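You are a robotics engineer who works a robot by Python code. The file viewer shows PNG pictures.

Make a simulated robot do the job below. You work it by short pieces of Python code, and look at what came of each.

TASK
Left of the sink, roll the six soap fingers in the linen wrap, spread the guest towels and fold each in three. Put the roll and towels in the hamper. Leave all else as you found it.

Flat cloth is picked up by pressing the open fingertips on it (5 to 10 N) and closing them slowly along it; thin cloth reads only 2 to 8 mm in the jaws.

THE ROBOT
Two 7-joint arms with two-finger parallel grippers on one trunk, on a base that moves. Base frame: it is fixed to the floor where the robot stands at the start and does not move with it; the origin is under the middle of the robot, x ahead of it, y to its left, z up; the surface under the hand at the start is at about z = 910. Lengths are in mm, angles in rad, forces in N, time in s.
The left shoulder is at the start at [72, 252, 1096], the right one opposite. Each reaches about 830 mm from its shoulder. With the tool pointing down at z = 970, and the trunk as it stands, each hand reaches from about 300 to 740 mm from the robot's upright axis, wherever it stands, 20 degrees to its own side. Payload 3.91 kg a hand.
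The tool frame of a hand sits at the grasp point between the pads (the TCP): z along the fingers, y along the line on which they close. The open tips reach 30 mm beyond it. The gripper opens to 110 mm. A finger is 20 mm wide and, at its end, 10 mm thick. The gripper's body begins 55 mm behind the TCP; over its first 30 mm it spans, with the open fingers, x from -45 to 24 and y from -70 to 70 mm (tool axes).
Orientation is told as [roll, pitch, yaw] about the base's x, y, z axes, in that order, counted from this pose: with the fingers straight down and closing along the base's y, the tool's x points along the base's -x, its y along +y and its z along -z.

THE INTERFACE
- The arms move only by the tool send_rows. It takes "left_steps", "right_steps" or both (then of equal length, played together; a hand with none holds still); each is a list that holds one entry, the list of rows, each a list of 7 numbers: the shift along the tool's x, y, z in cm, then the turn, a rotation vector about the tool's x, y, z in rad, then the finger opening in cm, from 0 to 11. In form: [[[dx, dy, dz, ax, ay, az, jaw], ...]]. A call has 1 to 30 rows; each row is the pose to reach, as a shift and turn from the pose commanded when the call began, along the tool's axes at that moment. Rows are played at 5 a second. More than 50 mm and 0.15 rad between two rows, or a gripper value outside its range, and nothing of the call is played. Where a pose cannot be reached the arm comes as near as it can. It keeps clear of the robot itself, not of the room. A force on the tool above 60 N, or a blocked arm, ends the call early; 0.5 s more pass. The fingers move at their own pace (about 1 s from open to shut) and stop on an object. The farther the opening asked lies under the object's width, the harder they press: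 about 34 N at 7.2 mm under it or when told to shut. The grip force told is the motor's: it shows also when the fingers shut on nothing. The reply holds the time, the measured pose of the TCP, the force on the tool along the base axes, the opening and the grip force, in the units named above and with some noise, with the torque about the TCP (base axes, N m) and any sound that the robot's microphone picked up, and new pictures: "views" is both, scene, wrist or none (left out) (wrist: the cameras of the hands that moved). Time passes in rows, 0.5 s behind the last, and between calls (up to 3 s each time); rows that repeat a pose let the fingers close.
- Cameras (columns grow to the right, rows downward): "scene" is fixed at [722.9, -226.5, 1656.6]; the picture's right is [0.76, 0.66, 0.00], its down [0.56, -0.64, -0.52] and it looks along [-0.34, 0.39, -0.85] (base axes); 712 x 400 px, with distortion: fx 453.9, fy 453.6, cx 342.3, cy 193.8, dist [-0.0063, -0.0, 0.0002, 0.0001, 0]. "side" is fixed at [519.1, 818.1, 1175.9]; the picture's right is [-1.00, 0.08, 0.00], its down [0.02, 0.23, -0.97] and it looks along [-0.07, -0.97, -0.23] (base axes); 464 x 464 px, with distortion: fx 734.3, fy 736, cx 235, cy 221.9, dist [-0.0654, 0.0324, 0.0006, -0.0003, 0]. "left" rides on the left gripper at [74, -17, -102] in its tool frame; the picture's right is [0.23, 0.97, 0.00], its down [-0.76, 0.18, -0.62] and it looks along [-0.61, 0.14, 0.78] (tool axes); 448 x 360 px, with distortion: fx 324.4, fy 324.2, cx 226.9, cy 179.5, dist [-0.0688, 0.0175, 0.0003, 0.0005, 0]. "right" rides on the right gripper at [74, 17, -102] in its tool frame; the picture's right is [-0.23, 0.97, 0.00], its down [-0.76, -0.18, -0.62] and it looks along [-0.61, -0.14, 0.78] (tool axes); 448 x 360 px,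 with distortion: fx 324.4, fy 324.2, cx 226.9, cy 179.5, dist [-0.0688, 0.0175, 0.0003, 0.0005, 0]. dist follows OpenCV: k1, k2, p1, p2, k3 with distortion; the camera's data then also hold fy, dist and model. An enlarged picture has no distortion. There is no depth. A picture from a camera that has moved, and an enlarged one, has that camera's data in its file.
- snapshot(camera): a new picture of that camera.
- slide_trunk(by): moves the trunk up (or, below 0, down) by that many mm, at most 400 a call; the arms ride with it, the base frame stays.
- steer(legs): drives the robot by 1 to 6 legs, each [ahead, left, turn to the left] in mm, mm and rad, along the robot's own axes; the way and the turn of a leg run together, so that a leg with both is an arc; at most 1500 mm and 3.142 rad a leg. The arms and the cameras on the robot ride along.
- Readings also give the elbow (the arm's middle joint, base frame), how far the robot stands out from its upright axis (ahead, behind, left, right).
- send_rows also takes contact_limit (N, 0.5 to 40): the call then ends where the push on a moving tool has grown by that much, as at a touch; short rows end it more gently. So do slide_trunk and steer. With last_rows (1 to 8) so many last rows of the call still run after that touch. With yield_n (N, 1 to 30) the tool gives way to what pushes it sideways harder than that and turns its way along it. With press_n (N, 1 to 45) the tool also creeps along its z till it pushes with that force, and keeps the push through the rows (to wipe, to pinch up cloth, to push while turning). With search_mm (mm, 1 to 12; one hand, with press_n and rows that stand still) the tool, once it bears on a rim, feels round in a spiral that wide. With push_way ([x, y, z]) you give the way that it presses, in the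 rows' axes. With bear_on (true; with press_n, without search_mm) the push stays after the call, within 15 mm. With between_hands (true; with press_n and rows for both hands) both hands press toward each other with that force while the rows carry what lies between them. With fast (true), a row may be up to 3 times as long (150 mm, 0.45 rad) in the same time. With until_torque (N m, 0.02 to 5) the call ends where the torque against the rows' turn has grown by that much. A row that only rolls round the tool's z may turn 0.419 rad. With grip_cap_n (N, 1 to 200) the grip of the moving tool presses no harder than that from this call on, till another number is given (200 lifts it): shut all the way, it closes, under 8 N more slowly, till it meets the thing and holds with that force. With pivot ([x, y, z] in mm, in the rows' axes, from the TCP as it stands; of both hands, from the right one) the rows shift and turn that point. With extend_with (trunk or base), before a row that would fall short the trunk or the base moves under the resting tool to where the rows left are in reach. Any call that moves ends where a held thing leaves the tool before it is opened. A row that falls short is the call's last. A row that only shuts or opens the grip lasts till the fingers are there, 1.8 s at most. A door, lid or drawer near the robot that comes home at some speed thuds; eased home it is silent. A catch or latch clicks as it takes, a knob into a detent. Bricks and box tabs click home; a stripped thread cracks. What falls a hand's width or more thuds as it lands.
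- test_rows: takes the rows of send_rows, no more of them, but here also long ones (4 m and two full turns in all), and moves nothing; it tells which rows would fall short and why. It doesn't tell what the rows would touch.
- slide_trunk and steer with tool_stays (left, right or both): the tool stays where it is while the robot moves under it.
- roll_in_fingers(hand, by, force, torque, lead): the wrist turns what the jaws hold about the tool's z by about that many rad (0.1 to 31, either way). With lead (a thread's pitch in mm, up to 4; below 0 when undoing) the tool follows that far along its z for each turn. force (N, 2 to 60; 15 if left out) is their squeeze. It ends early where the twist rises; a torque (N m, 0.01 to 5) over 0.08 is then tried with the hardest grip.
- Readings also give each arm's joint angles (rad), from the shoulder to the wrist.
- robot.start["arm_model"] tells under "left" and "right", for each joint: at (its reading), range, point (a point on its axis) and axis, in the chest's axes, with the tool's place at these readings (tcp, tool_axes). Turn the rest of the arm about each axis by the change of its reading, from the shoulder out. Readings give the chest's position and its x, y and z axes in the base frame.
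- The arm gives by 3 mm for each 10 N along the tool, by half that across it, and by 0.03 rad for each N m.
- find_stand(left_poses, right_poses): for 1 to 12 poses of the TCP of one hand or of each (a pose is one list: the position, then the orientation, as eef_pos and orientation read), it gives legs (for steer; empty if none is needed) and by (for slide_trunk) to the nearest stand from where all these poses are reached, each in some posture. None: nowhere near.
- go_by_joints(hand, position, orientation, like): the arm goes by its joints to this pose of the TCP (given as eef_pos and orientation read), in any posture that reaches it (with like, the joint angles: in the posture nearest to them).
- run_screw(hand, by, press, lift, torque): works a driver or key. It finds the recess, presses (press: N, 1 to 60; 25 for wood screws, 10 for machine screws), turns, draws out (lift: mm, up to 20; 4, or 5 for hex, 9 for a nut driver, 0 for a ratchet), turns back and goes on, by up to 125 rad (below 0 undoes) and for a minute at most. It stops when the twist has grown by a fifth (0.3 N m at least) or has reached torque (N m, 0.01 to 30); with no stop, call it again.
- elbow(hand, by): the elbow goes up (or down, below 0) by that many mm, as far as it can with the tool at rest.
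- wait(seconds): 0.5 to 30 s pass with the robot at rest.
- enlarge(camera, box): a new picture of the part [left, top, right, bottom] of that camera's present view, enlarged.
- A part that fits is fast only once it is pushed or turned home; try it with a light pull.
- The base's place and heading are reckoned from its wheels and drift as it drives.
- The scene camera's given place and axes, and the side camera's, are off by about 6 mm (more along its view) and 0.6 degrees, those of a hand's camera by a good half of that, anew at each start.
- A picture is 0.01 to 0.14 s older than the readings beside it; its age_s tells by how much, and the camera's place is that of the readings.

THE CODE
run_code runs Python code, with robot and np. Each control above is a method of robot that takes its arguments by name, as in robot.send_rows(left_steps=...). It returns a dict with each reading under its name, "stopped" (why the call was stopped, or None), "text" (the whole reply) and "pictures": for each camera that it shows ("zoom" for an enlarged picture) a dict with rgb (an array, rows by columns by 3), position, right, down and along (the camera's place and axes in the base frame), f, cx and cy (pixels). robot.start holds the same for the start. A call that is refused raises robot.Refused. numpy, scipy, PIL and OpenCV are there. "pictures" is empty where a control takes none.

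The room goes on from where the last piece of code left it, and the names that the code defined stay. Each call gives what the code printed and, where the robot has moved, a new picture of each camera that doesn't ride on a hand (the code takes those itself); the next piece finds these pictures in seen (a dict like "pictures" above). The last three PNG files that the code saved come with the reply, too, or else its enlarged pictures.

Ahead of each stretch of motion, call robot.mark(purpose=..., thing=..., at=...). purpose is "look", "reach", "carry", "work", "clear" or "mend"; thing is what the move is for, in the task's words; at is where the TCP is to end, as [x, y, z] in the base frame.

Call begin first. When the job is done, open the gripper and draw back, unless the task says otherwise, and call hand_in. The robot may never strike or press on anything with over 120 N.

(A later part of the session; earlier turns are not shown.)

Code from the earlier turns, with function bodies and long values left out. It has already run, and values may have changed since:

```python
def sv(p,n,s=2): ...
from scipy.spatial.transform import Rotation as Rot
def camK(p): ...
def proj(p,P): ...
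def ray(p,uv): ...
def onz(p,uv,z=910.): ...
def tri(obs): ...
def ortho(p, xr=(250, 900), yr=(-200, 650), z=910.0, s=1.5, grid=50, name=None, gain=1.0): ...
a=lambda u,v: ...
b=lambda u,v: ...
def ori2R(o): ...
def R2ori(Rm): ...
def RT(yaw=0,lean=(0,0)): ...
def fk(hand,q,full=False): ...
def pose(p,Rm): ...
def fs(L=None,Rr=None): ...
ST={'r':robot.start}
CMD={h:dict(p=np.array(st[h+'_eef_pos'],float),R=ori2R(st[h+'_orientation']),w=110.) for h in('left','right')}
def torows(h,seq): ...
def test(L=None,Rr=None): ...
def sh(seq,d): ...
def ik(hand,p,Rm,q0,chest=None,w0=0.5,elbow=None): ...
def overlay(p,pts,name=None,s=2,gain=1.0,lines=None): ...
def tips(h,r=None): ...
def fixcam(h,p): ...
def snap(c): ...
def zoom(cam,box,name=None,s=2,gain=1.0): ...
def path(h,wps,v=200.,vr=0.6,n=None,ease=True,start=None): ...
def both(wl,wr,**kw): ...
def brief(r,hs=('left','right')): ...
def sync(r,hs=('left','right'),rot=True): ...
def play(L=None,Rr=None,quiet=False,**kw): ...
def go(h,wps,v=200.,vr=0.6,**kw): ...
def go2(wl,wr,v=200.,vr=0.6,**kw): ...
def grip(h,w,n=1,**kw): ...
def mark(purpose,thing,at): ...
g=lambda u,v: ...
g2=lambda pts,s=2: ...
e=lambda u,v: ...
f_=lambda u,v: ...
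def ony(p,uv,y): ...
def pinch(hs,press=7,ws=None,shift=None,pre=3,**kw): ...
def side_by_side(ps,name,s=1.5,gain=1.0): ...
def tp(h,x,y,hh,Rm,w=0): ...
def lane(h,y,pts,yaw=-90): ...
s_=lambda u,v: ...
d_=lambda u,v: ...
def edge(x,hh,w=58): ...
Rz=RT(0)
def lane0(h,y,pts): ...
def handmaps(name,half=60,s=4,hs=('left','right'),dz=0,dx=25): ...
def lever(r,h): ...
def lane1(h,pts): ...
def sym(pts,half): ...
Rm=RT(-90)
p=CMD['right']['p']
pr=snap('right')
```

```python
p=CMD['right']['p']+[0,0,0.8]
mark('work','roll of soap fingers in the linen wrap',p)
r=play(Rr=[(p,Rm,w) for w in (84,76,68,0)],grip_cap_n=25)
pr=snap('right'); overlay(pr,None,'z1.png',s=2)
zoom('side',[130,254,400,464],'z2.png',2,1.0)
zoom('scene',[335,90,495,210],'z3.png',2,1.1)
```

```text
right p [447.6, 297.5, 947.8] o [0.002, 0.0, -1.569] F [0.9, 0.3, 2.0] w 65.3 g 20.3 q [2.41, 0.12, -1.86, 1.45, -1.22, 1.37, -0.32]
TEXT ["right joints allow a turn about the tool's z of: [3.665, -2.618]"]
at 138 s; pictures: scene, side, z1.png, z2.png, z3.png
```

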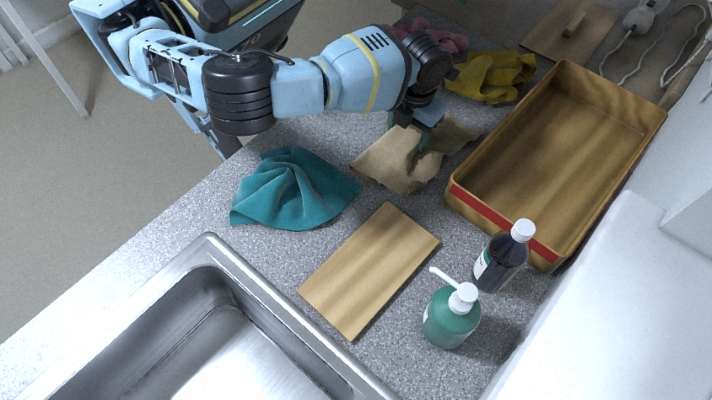

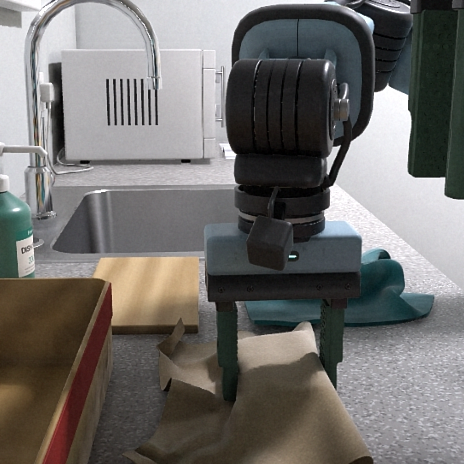

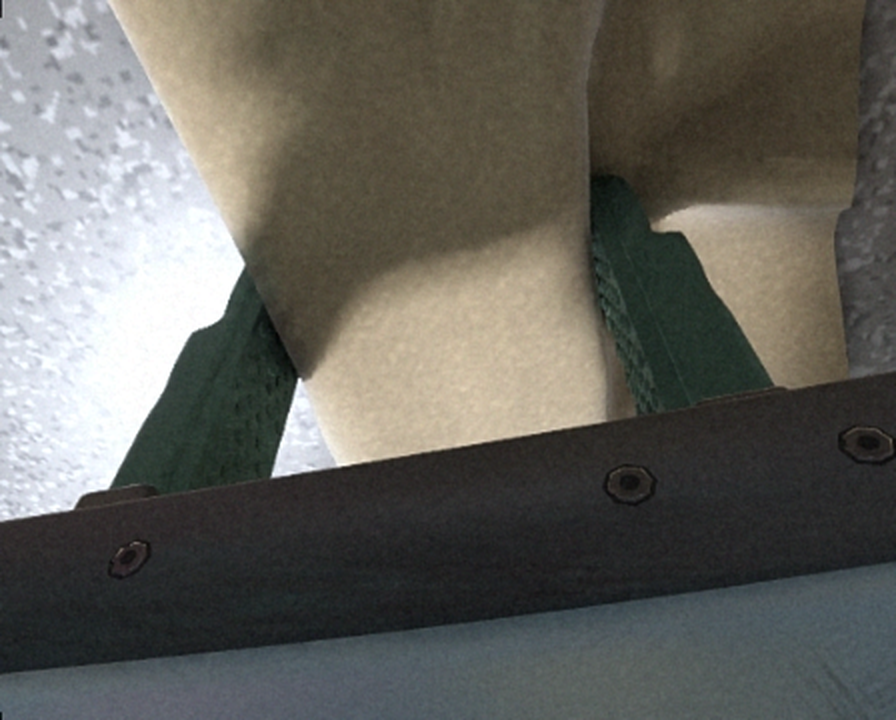

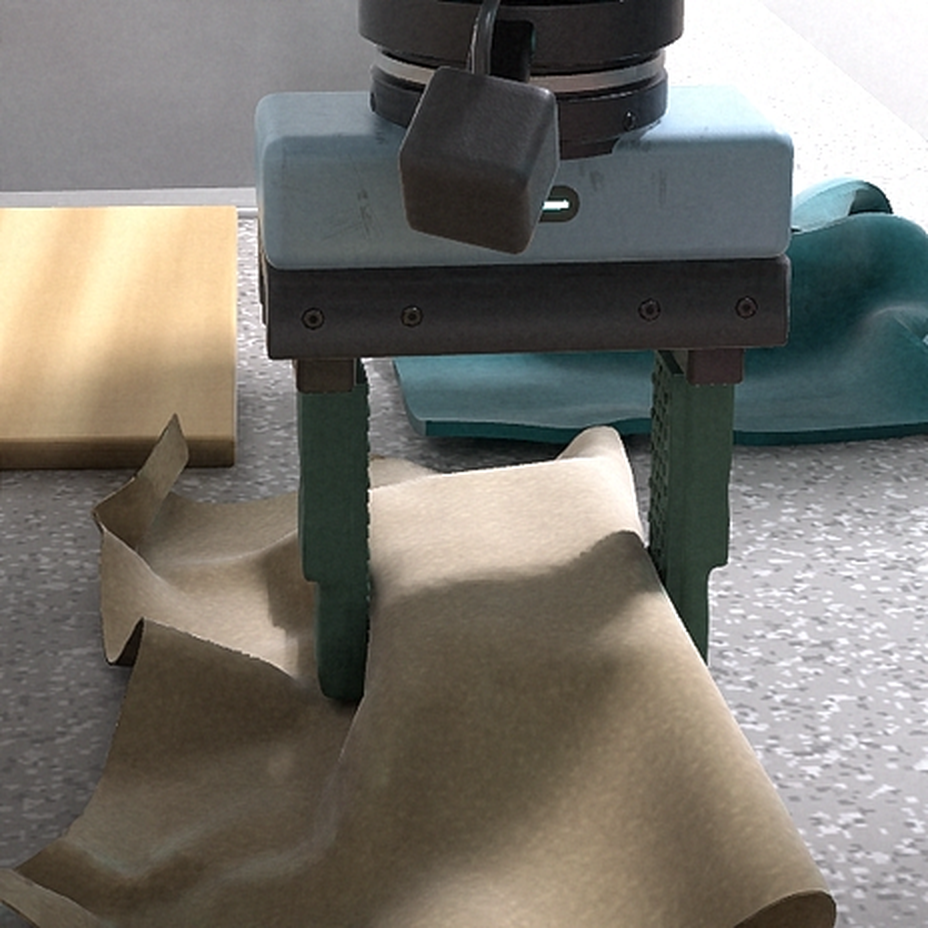

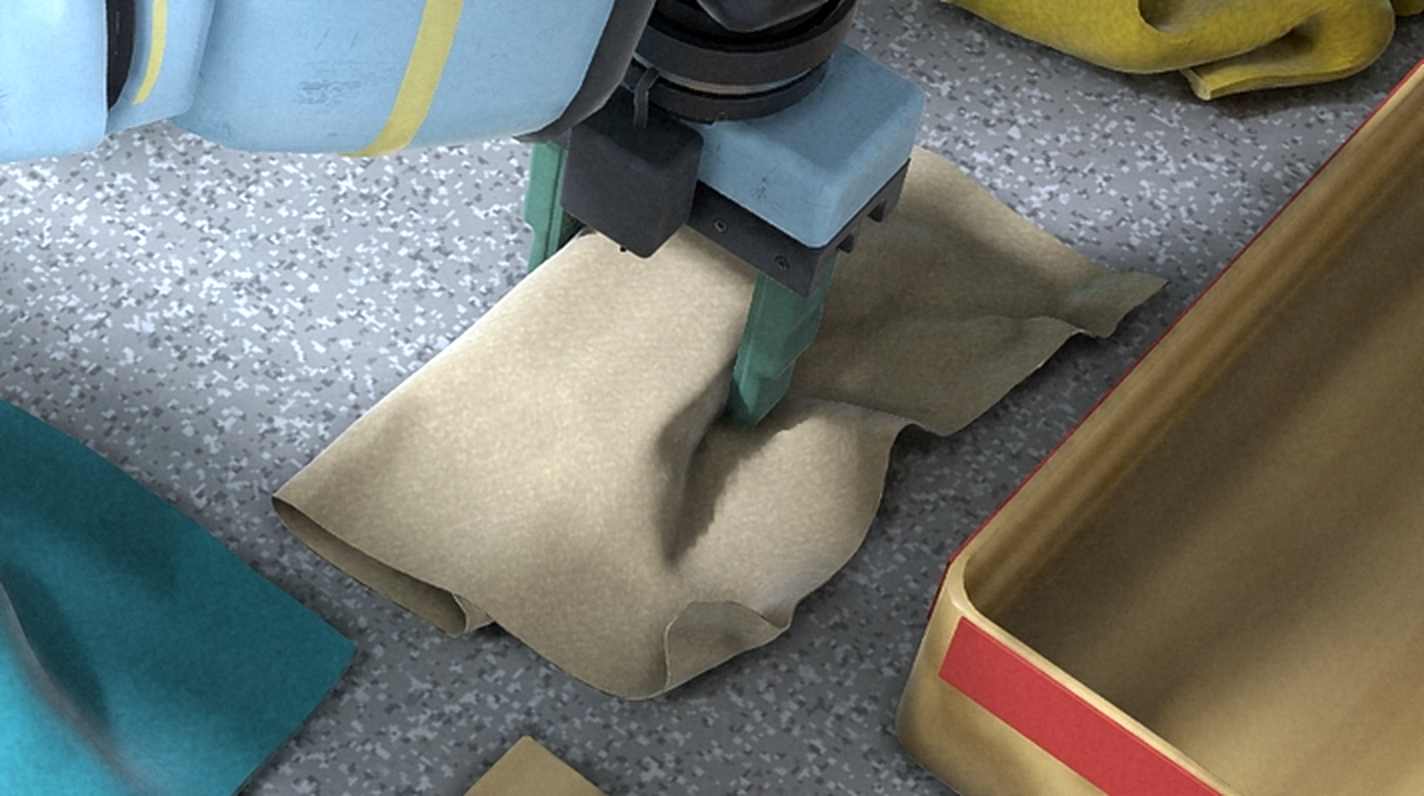

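```python
mark('mend','linen wrap',(528,305,975))
grip('right',78,quiet=True,grip_cap_n=200)
go('right',[tp('right',447,298,50,Rm,78)],v=100,quiet=True)
RL0=Rot.from_rotvec([0.022,0,0]).as_matrix()@Rz
r=go2([((470,460,1080),RT(0),28),tp('left',530,392,45,RL0,28)],[((490,240,1015),RT(-40),45),tp('right',530,228,45,Rz,28)],v=150,vr=0.7)
hp=handmaps('o0.png',s=5,dx=0)
zoom('side',[100,254,400,464],'z2.png',2,1.0)
```

```text
left p [530.8, 390.2, 981.8] o [0.018, 0.002, -0.005] F [-0.1, -0.2, -0.5] w 27.6 g 0.1 q [2.39, 0.32, -1.82, 1.27, 1.87, -1.52, 0.9]
right p [531.1, 228.1, 988.7] o [0.0, 0.002, 0.005] F [0.6, 0.2, -0.3] w 29.1 g 0.0 q [2.34, 0.19, -1.72, 1.16, -1.31, 1.58, -2.2]
TEXT ["left joints allow a turn about the tool's z of: [3.84, -2.269]", "right joints allow a turn about the tool's z of: [5.411, -0.698]"]
at 147 s; pictures: scene, side, o0.png, z2.png
```

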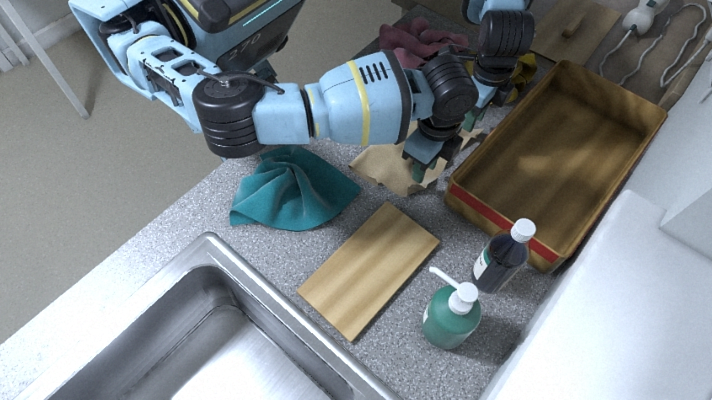

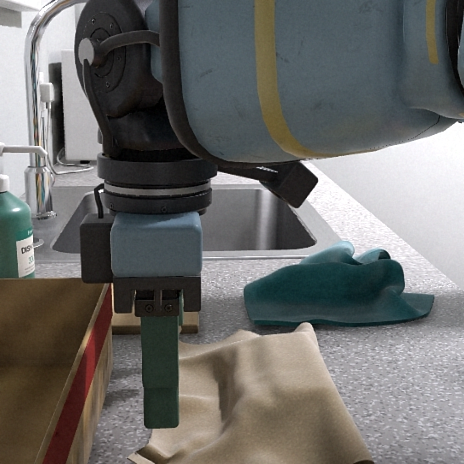

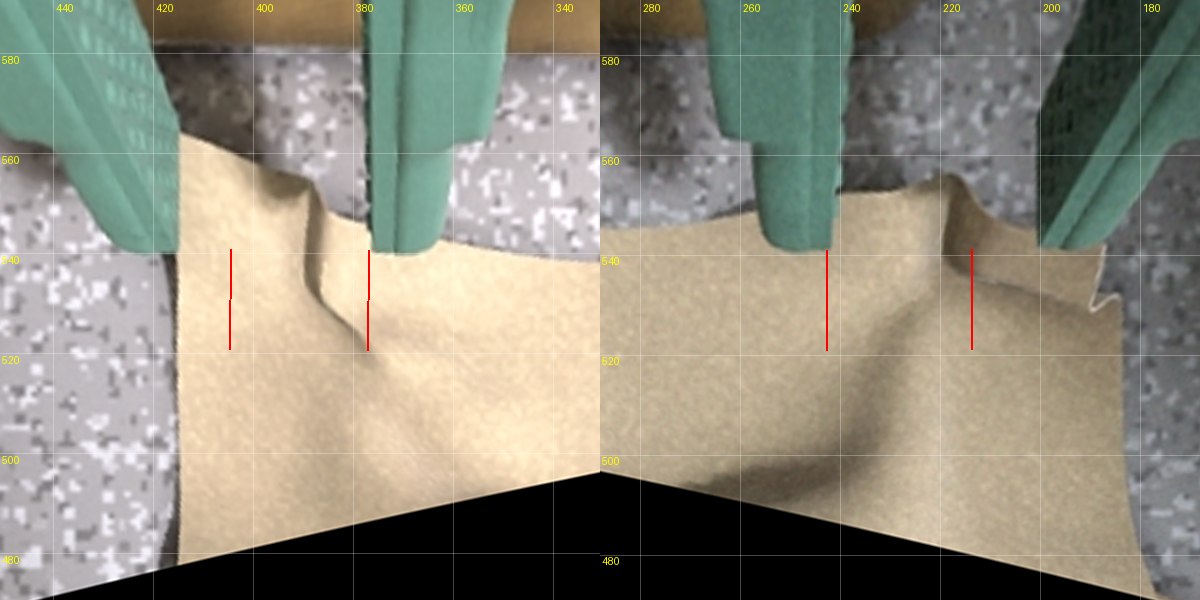

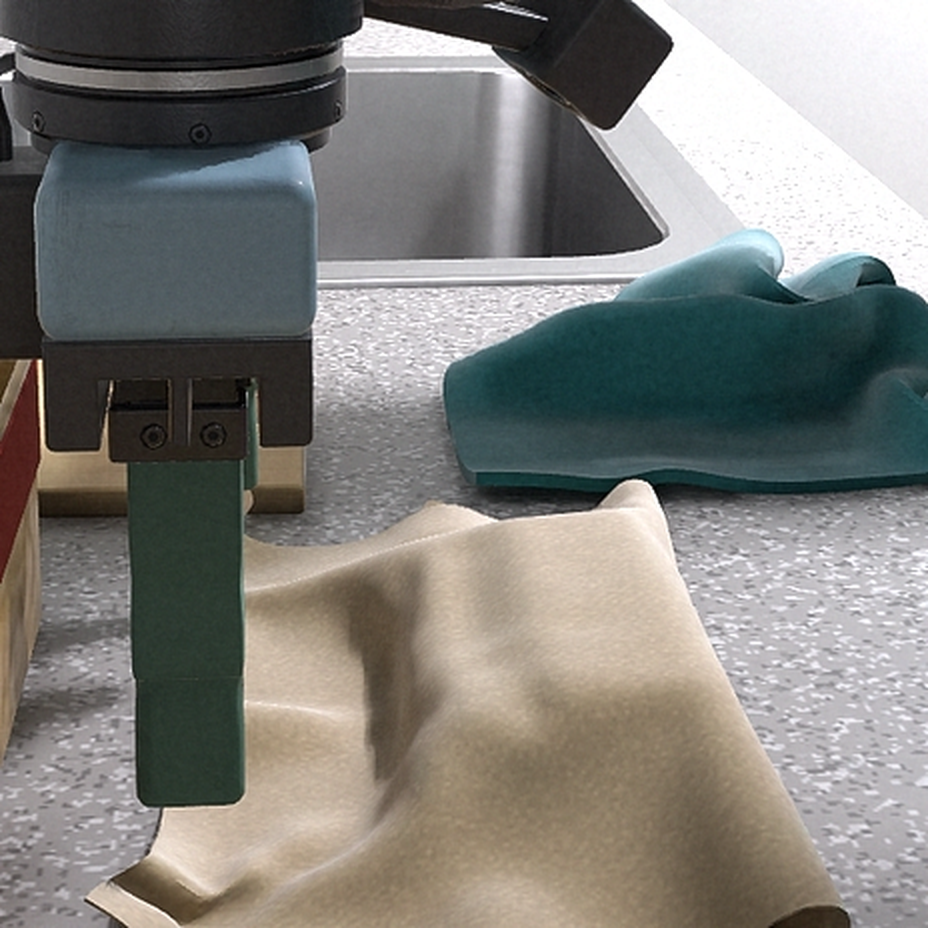

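```python
def base(r): return {h:(np.array(r[h+'_force']),np.array(r[h+'_torque'])) for h in('left','right')}
def lev(r,h,b):
    F=np.array(r[h+'_force'])-b[h][0]; T=np.array(r[h+'_torque'])-b[h][1]
    if F[2]<2: return None
    ry=1000*(T[0]-0.03*F[1])/F[2]*1.0; rx=-1000*(T[1]+0.03*F[0])/F[2]
    return float(np.array([rx,ry,0])@CMD[h]['R'][:,1])
def press_level(hs,press=8,tol=11,tries=2,verbose=True):
    b=base(ST['r'])
    for k in range(tries+1):
        S={h:[(CMD[h]['p'].copy(),CMD[h]['R'],CMD[h]['w'])]*4 for h in hs}
        r=play(S.get('left'),S.get('right'),press_n=press,quiet=True)
        L_={h:lev(r,h,b) for h in hs}
        if verbose: print('lever',L_,[ (r[h+'_eef_pos'],r[h+'_force'],r[h+'_orientation']) for h in hs])
        bad=[h for h in hs if L_[h] is None or abs(L_[h])>tol]
        if not bad or k==tries: return r
        # turn on the next press
        S={}
        for h in hs:
            Rn=CMD[h]['R']; p=CMD[h]['p'].copy()
            if h in bad and L_[h] is not None:
                yv=Rn[:,1]*np.sign(L_[h]); ax=np.cross(yv,[0,0,1.]); ax/=np.linalg.norm(ax)
                Rn2=Rot.from_rotvec(ax*0.013).as_matrix()@Rn; p=p+Rn[:,2]*30-Rn2[:,2]*30; Rn=Rn2
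            S[h]=[(p,Rn,CMD[h]['w'])]
        play(S.get('left'),S.get('right'),press_n=press,quiet=True)
go2([tp('left',537,387,3,RL0,28)],[tp('right',539,233,3,Rz,28)],v=80,quiet=True)
r=press_level(('left','right'))
```

```text
lever {'left': -2.4993950244012733, 'right': -13.846153846153847} [([537.5, 384.8, 939.9], [1.2, 0.3, 8.8], [0.014, -0.003, -0.004]), ([539.1, 233.2, 944.7], [1.1, 1.4, 9.1], [0.002, -0.002, 0.002])]
lever {'left': -3.163791170128194, 'right': -5.076494082964793} [([537.5, 384.8, 939.9], [0.9, 0.5, 9.1], [0.014, -0.003, -0.004]), ([539.1, 233.4, 944.6], [0.8, 1.3, 6.5], [-0.009, -0.002, 0.0])]
at 152 s; pictures: scene, side
```

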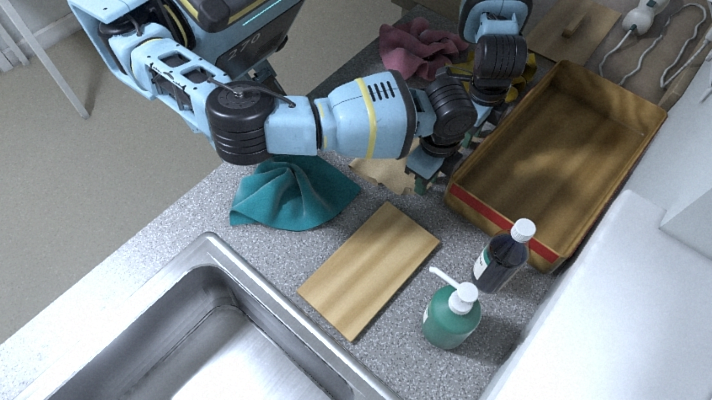

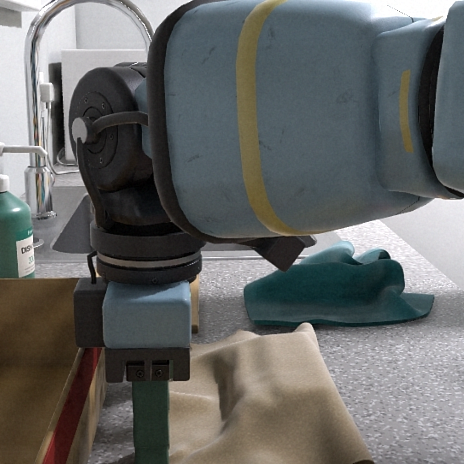

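```python
r=pinch(('left','right'),press=8,pre=0)
if min(r['left_width'],r['right_width'])>0.8:
    pts=[(532,309,30,0,0),(495,309,85,-8,0),(430,309,120,-12,0),(350,310,115,-10,0),(285,310,70,-3,0),(252,311,18,0,0)]
    wl,wr=sym(pts,77)
    mark('mend','linen wrap',(252,311,960))
    r=go2(wl,wr,v=110)
pl=snap('left'); pr=snap('right'); side_by_side([pl,pr],'z1.png',s=1.7)
zoom('side',[180,284,400,464],'z2.png',2,1.0)
```

```text
left p [536.9, 382.8, 940.0] o [0.01, -0.004, -0.007] F [0.0, -4.1, 7.6] w 2.0 g 34.2 q [2.31, 0.3, -1.83, 1.25, 1.82, -1.47, 0.9]
right p [538.6, 236.0, 944.7] o [-0.007, 0.0, 0.007] F [0.2, 5.6, 7.9] w 1.6 g 30.8 q [2.26, 0.16, -1.74, 1.12, -1.36, 1.52, -2.21]
TEXT ["left joints allow a turn about the tool's z of: [3.84, -2.094]", "right joints allow a turn about the tool's z of: [5.411, -0.698]"]
left p [252.8, 387.3, 954.1] o [-0.028, -0.007, -0.005] F [0.4, -14.7, -0.7] w 2.0 g 34.2 q [2.52, 0.59, -1.79, 2.4, 1.82, -1.31, 1.74]
right p [253.2, 235.7, 958.6] o [0.018, -0.004, 0.005] F [1.0, 14.8, -0.3] w 1.8 g 31.3 q [2.44, 0.38, -1.69, 2.27, -1.32, 1.37, -1.3]
TEXT ["left joints allow a turn about the tool's z of: [4.712, -1.396]", "right joints allow a turn about the tool's z of: [4.538, -1.745]"]
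at 159 s; pictures: scene, side, z1.png, z2.png
```

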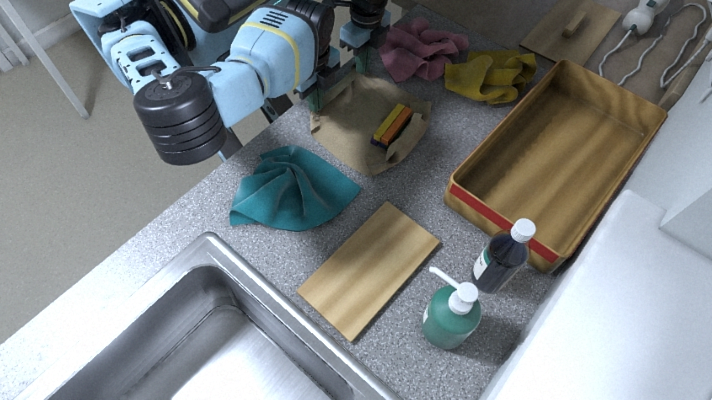

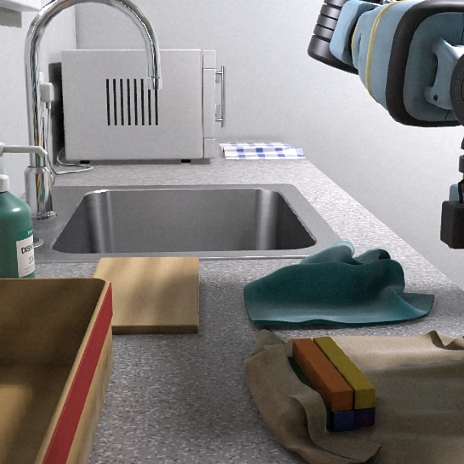

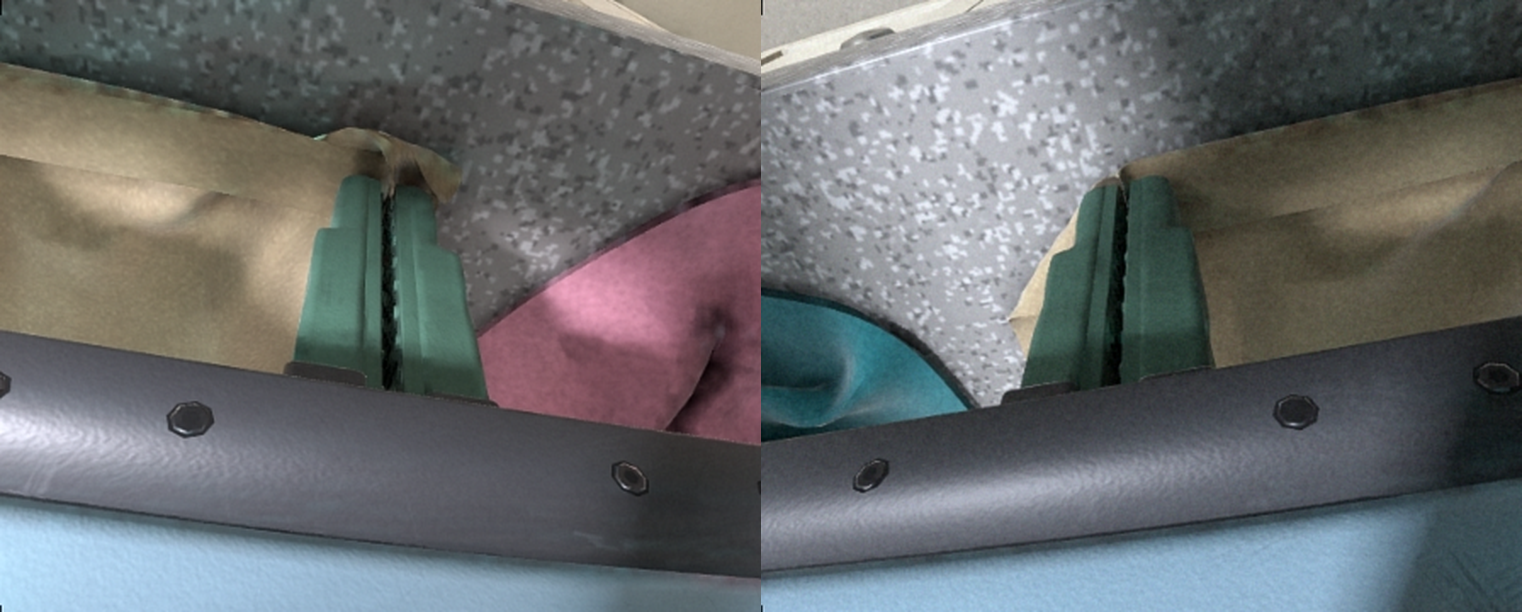

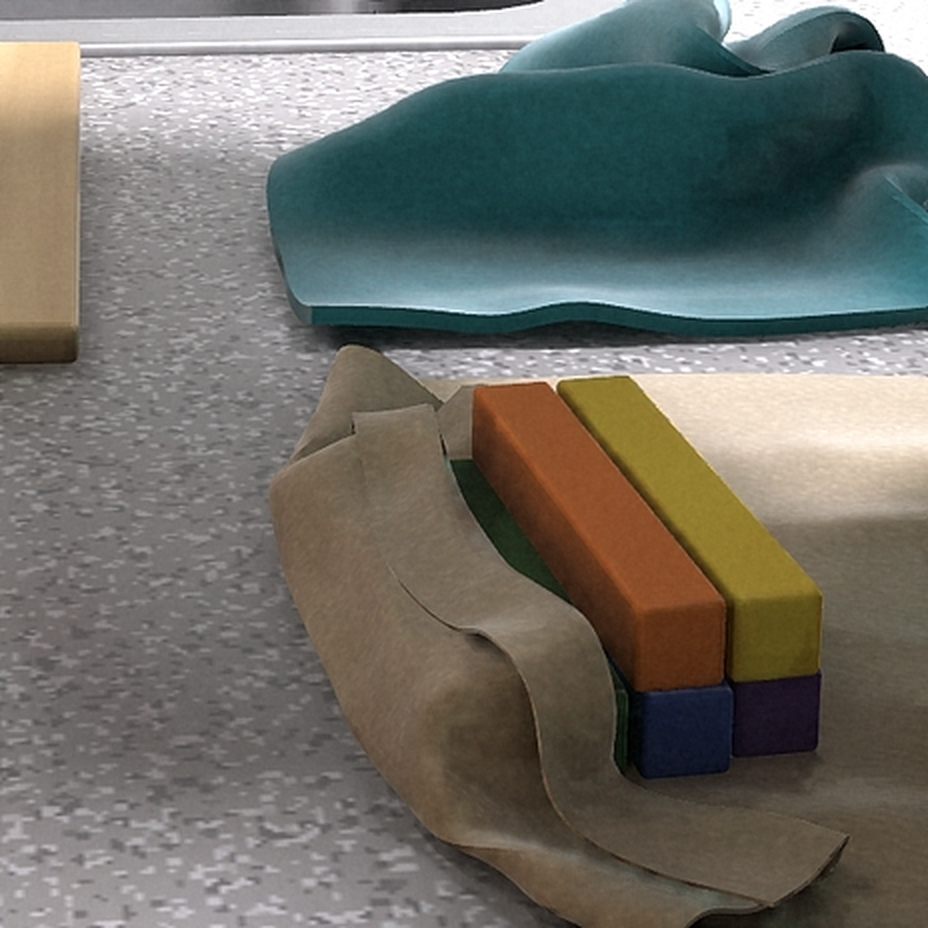

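```python
mark('mend','linen wrap',(300,310,1030))
wl,wr=sym([(254,311,26,0,0)],71); go2(wl,wr,v=40,quiet=True)
wl,wr=sym([(254,311,26,0,14),(252,311,27,0,28)],71); play(wl,wr,quiet=True)
wl=[tp('left',248,386,45,RT(0),30),tp('left',330,420,120,RT(-45),36)]; wr=[tp('right',248,236,45,RT(0),30),tp('right',320,190,120,RT(-45),36)]
r=go2(wl,wr,v=140,vr=0.7)
Zs=zoom('scene',[300,70,460,200],'z3.png',2,1.2)
ortho(Zs,xr=(200,560),yr=(140,460),s=2.5,z=912,grid=20,name='o0.png',gain=1.2)
pl=snap('left'); pr=snap('right'); side_by_side([pl,pr],'z1.png',s=1.7)
```

```text
left p [330.8, 421.4, 1060.6] o [-0.004, 0.0, -0.787] F [0.2, -0.3, -0.1] w 34.0 g 0.1 q [2.53, 0.68, -1.55, 2.07, 2.01, -1.66, 0.63]
right p [320.7, 188.9, 1064.4] o [-0.002, 0.004, -0.784] F [0.5, 0.2, -0.5] w 36.7 g 0.1 q [2.65, 0.54, -1.66, 2.03, -1.06, 1.54, -0.89]
TEXT ["left joints allow a turn about the tool's z of: [3.665, -2.443]", "right joints allow a turn about the tool's z of: [4.014, -2.269]"]
at 162 s; pictures: scene, side, z3.png, o0.png, z1.png
```

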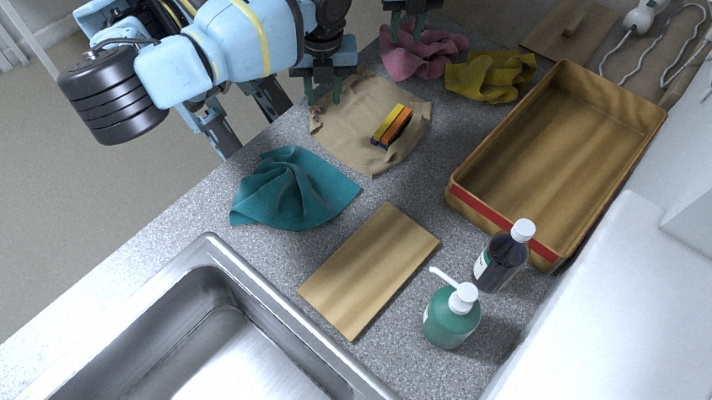

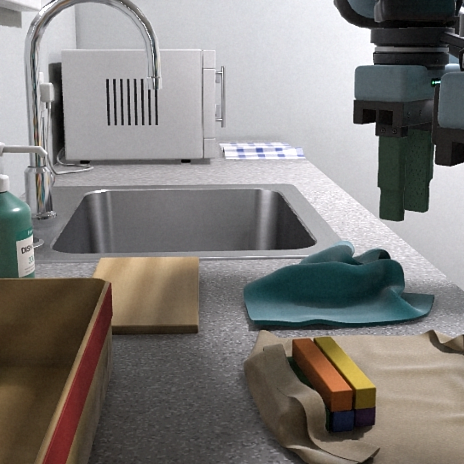

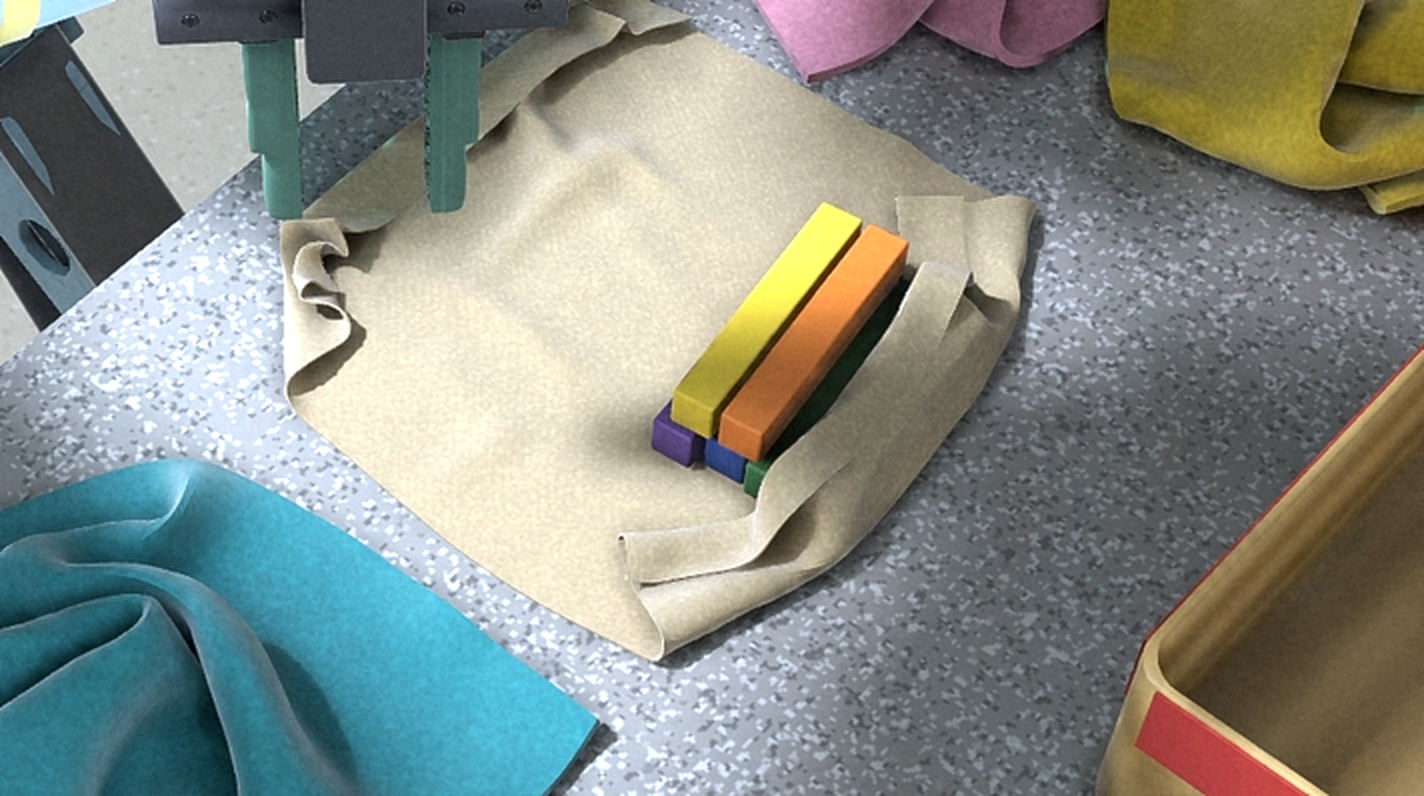

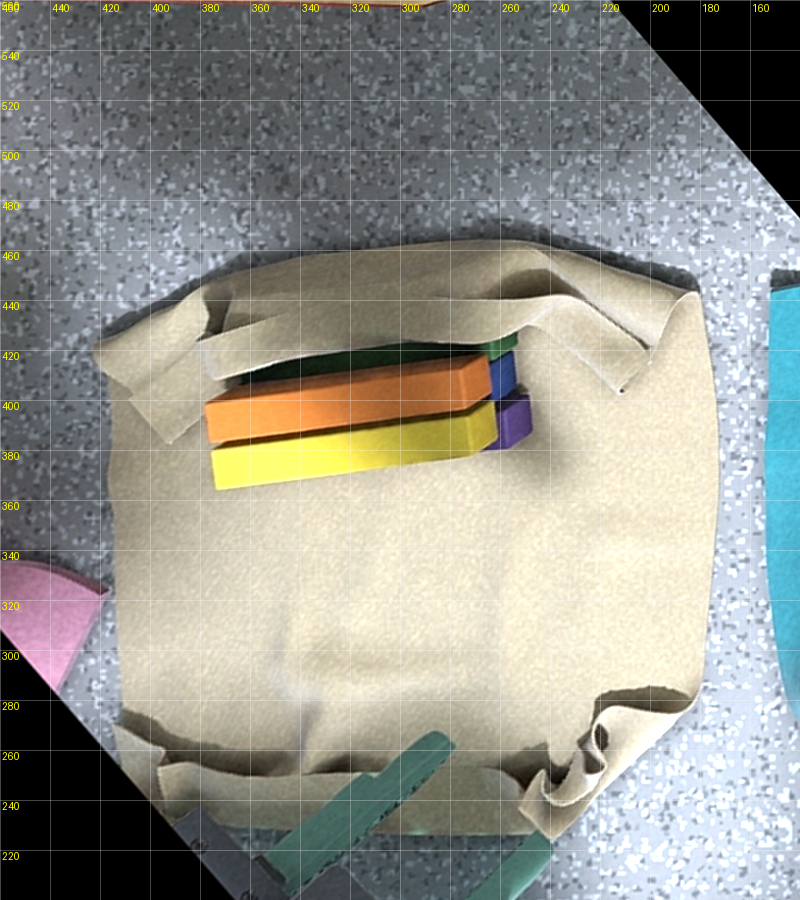

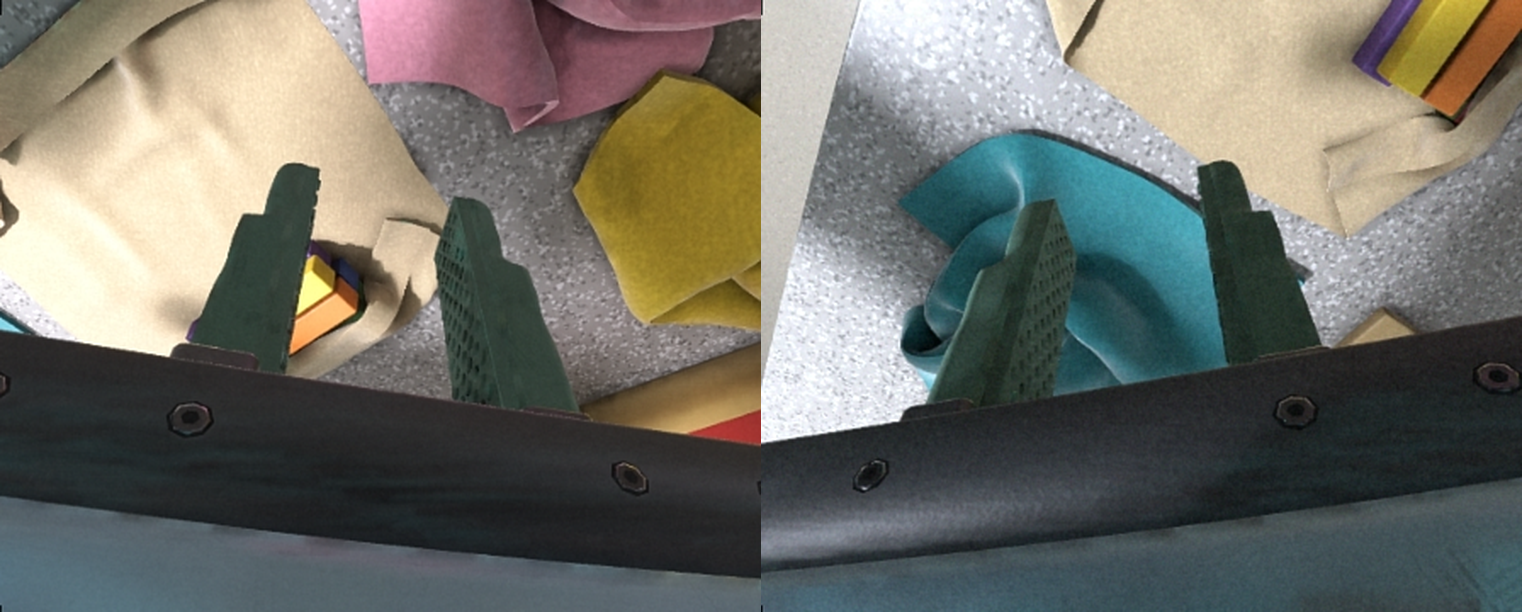

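```python
mark('mend','linen wrap',(412,304,985))
r=go2([tp('left',400,388,45,RT(-90),36)],[tp('right',424,218,45,RT(-90),36)],v=140,vr=0.7)
hp=handmaps('o0.png',s=5,dx=0,dz=6)
side_by_side([hp['left'],hp['right']],'z1.png',s=1.7)
Zs=zoom('scene',[345,130,425,190],'z3.png',2,1.3)
```

```text
left p [400.5, 388.1, 984.8] o [0.0, 0.0, -1.574] F [-0.1, 0.4, -0.4] w 34.0 g 0.1 q [2.31, 0.54, -1.59, 1.87, 1.77, -1.61, -0.24]
right p [423.8, 217.8, 988.9] o [0.0, -0.002, -1.567] F [0.3, 0.1, -0.5] w 36.7 g 0.1 q [2.53, 0.36, -1.87, 1.7, -1.18, 1.4, -0.33]
TEXT ["left joints allow a turn about the tool's z of: [2.793, -3.316]", "right joints allow a turn about the tool's z of: [3.665, -2.618]"]
at 164 s; pictures: scene, side, o0.png, z1.png, z3.png
```

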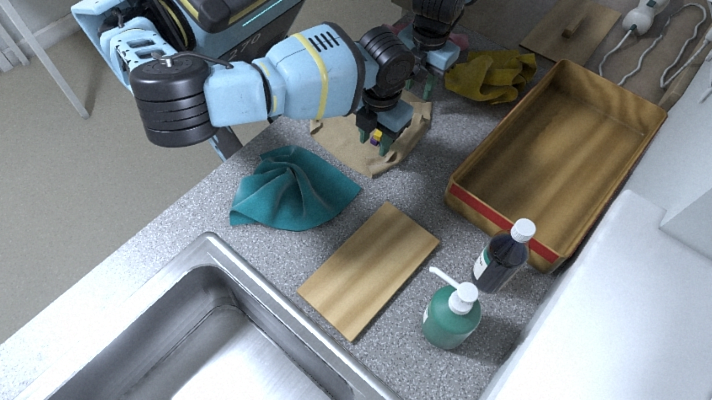

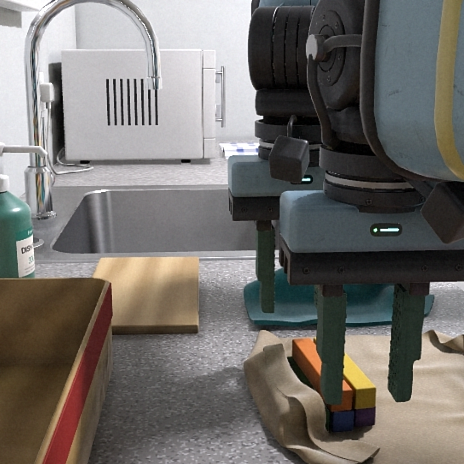

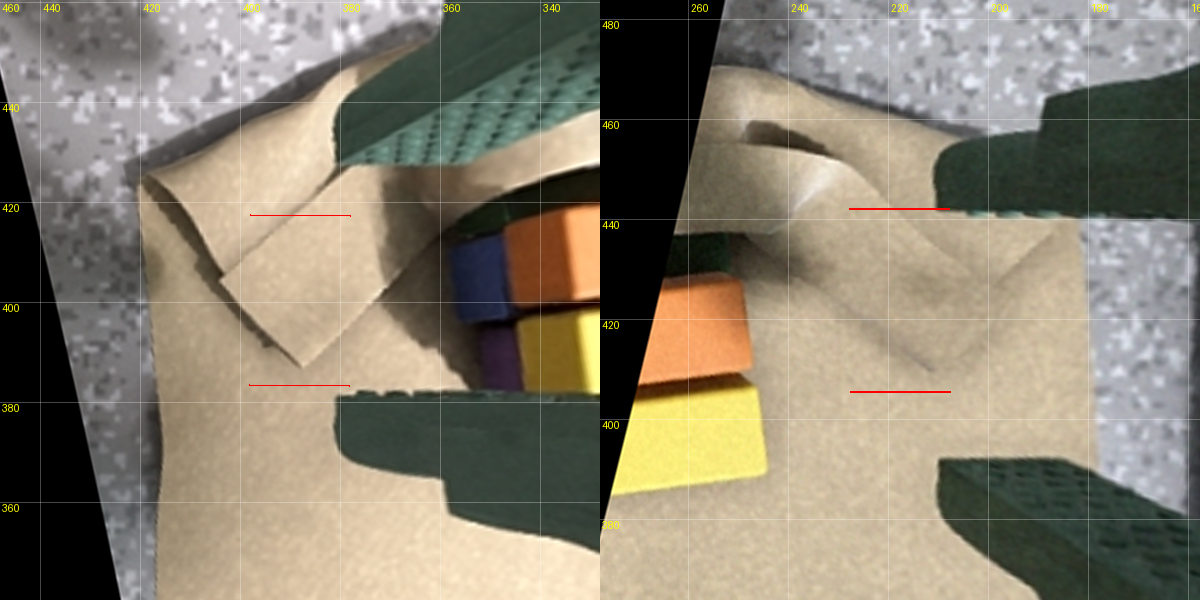

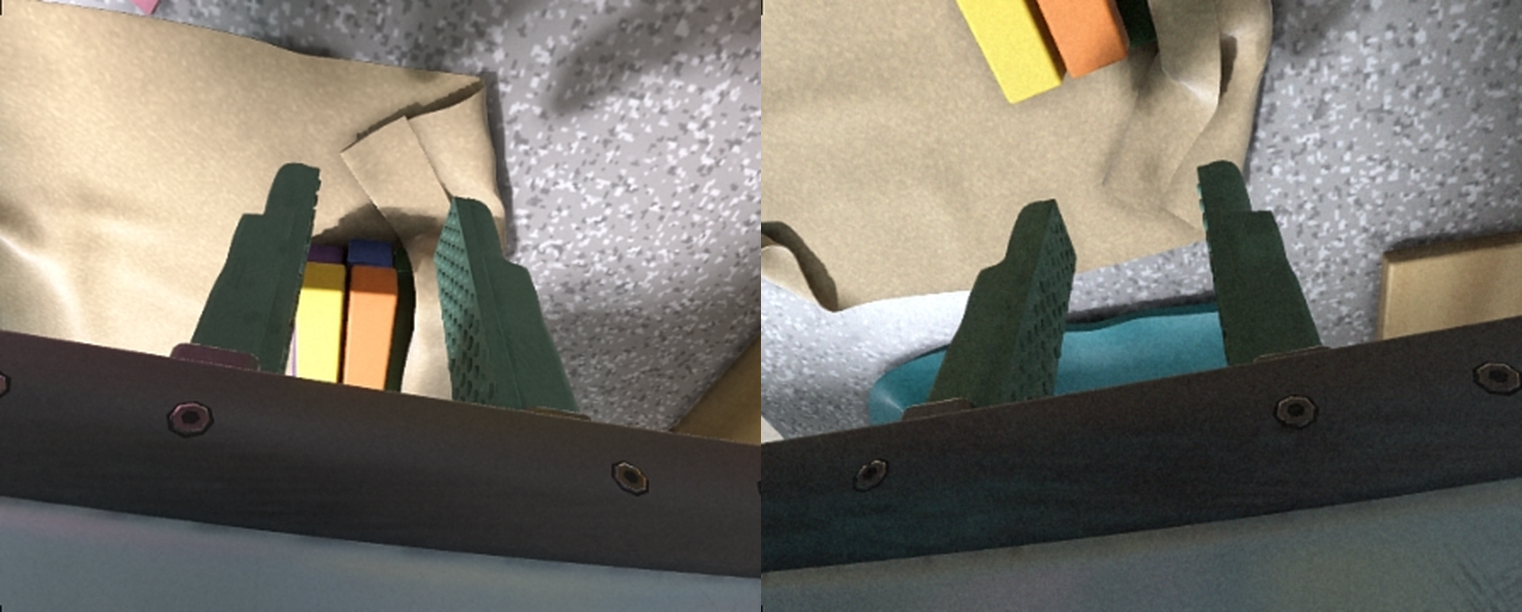

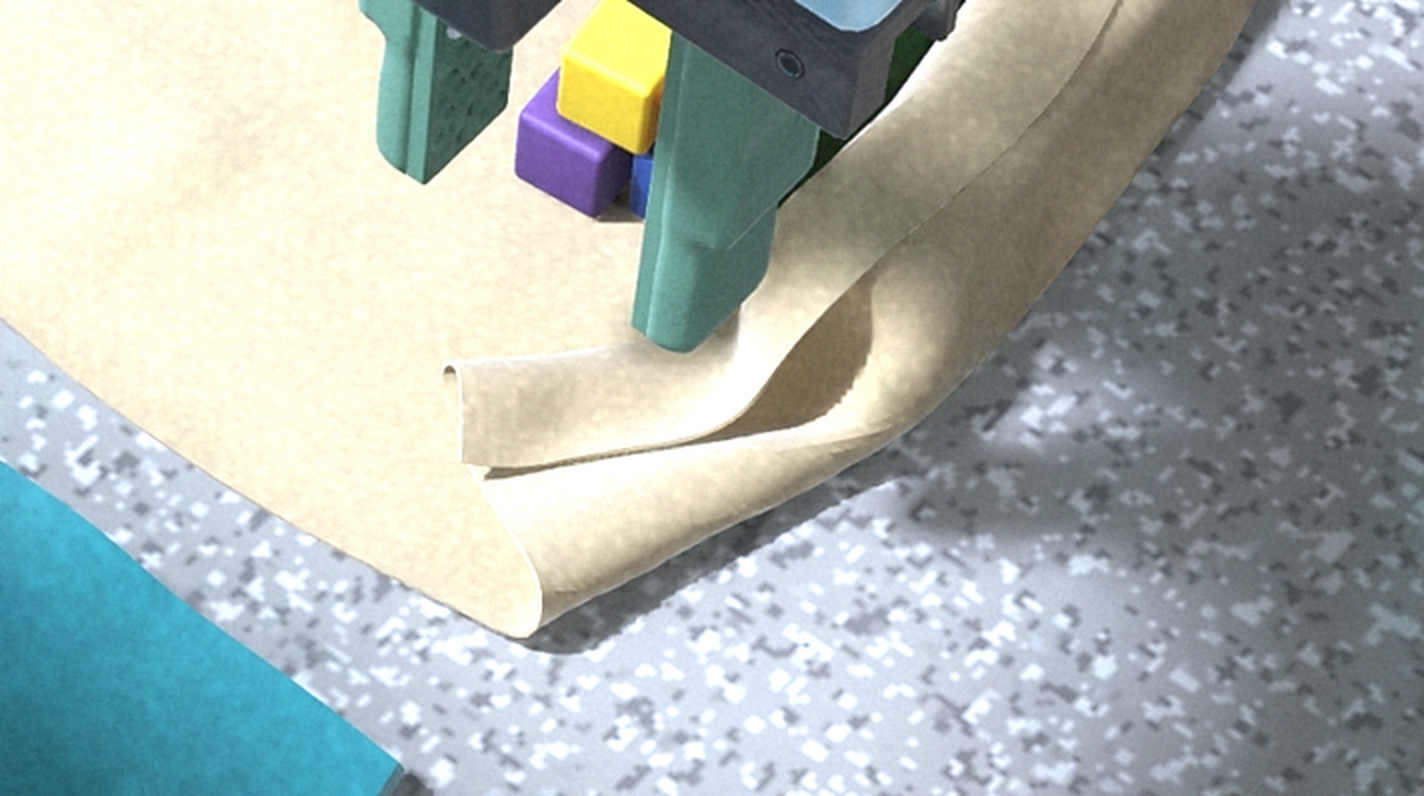

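```python
FIX={'left':Rot.from_rotvec([0.02,0,0]).as_matrix(),'right':Rot.from_rotvec([-0.007,0,0]).as_matrix()}
Ra=FIX['left']@RT(-47); Rb=FIX['right']@RT(-126)
wl=[tp('left',404.5,387,18,Ra,33),tp('left',404.5,387,1.2,Ra,33)]; wr=[tp('right',427,216,22,Rb,33),tp('right',427,216,1.5,Rb,33)]
print(test(wl,wr))
r=go2(wl,wr,v=50,vr=0.7)
pl=snap('left'); pr=snap('right'); side_by_side([pl,pr],'z1.png',s=1.7)
```

```text
every row is in reach
left p [404.7, 386.4, 941.9] o [0.012, 0.009, -0.822] F [0.3, -0.1, -0.6] w 34.0 g 0.1 q [2.29, 0.52, -1.7, 1.87, 1.72, -1.51, 0.51]
right p [427.1, 215.5, 945.8] o [0.002, -0.003, -2.194] F [0.7, 0.3, -0.3] w 33.7 g 0.0 q [2.52, 0.34, -1.99, 1.72, -1.19, 1.27, 0.29]
TEXT ["left joints allow a turn about the tool's z of: [3.491, -2.443]", "right joints allow a turn about the tool's z of: [3.142, -3.316]"]
at 166 s; pictures: scene, side, z1.png
```

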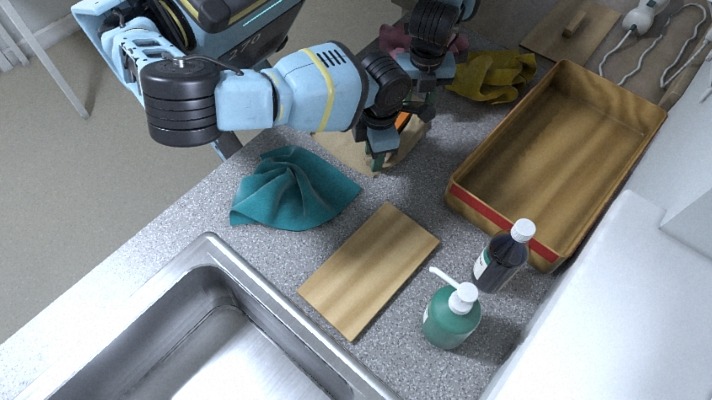

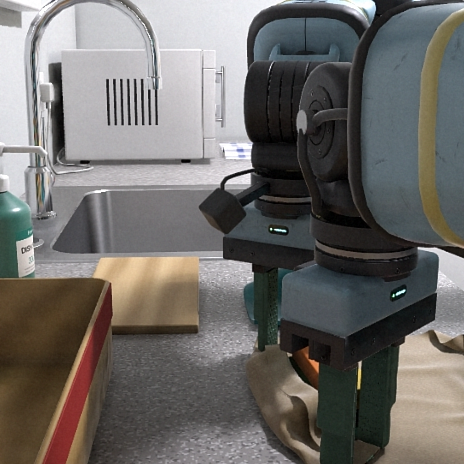

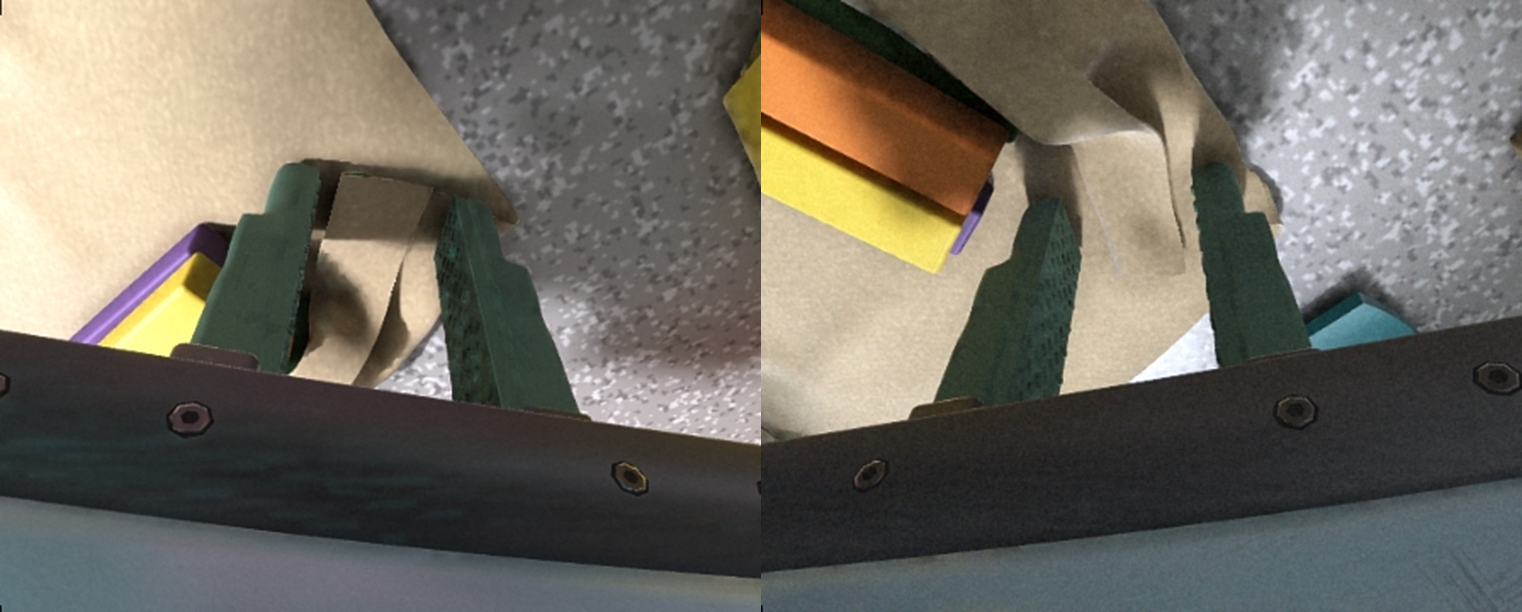

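```python
nl=Ra[:,1]*[1,1,0]; nr=Rb[:,1]*[1,1,0]; print(nl,nr)
cl=np.array([404.5,387,0])+nl*5; cr=np.array([427,216,0])+nr*5.5
L_=[tp('left',404.5,387,9,Ra,33),tp('left',cl[0],cl[1],10,Ra,24),tp('left',cl[0],cl[1],10,Ra,24),tp('left',cl[0],cl[1],4,Ra,24)]
R_=[tp('right',427,216,10,Rb,33),tp('right',cr[0],cr[1],12,Rb,23),tp('right',cr[0],cr[1],12,Rb,23),tp('right',cr[0],cr[1],4,Rb,23)]
play(L_,R_,quiet=True)
r=play([tp('left',cl[0],cl[1],1.0,Ra,24)]*2,[tp('right',cr[0],cr[1],1.3,Rb,23)]*2)
pl=snap('left'); pr=snap('right'); side_by_side([pl,pr],'z1.png',s=1.7)
```

```text
[0.73 0.68 0.  ] [ 0.81 -0.59  0.  ]
left p [408.3, 390.2, 941.8] o [0.012, 0.009, -0.822] F [0.2, -0.2, -0.3] w 24.0 g 0.0 q [2.29, 0.53, -1.69, 1.87, 1.72, -1.52, 0.5]
right p [431.2, 212.7, 945.7] o [0.002, -0.004, -2.201] F [0.6, 0.3, -0.2] w 22.7 g 0.1 q [2.54, 0.34, -2.01, 1.71, -1.18, 1.26, 0.28]
TEXT ["left joints allow a turn about the tool's z of: [3.491, -2.793]", "right joints allow a turn about the tool's z of: [3.142, -3.316]"]
at 168 s; pictures: scene, side, z1.png
```

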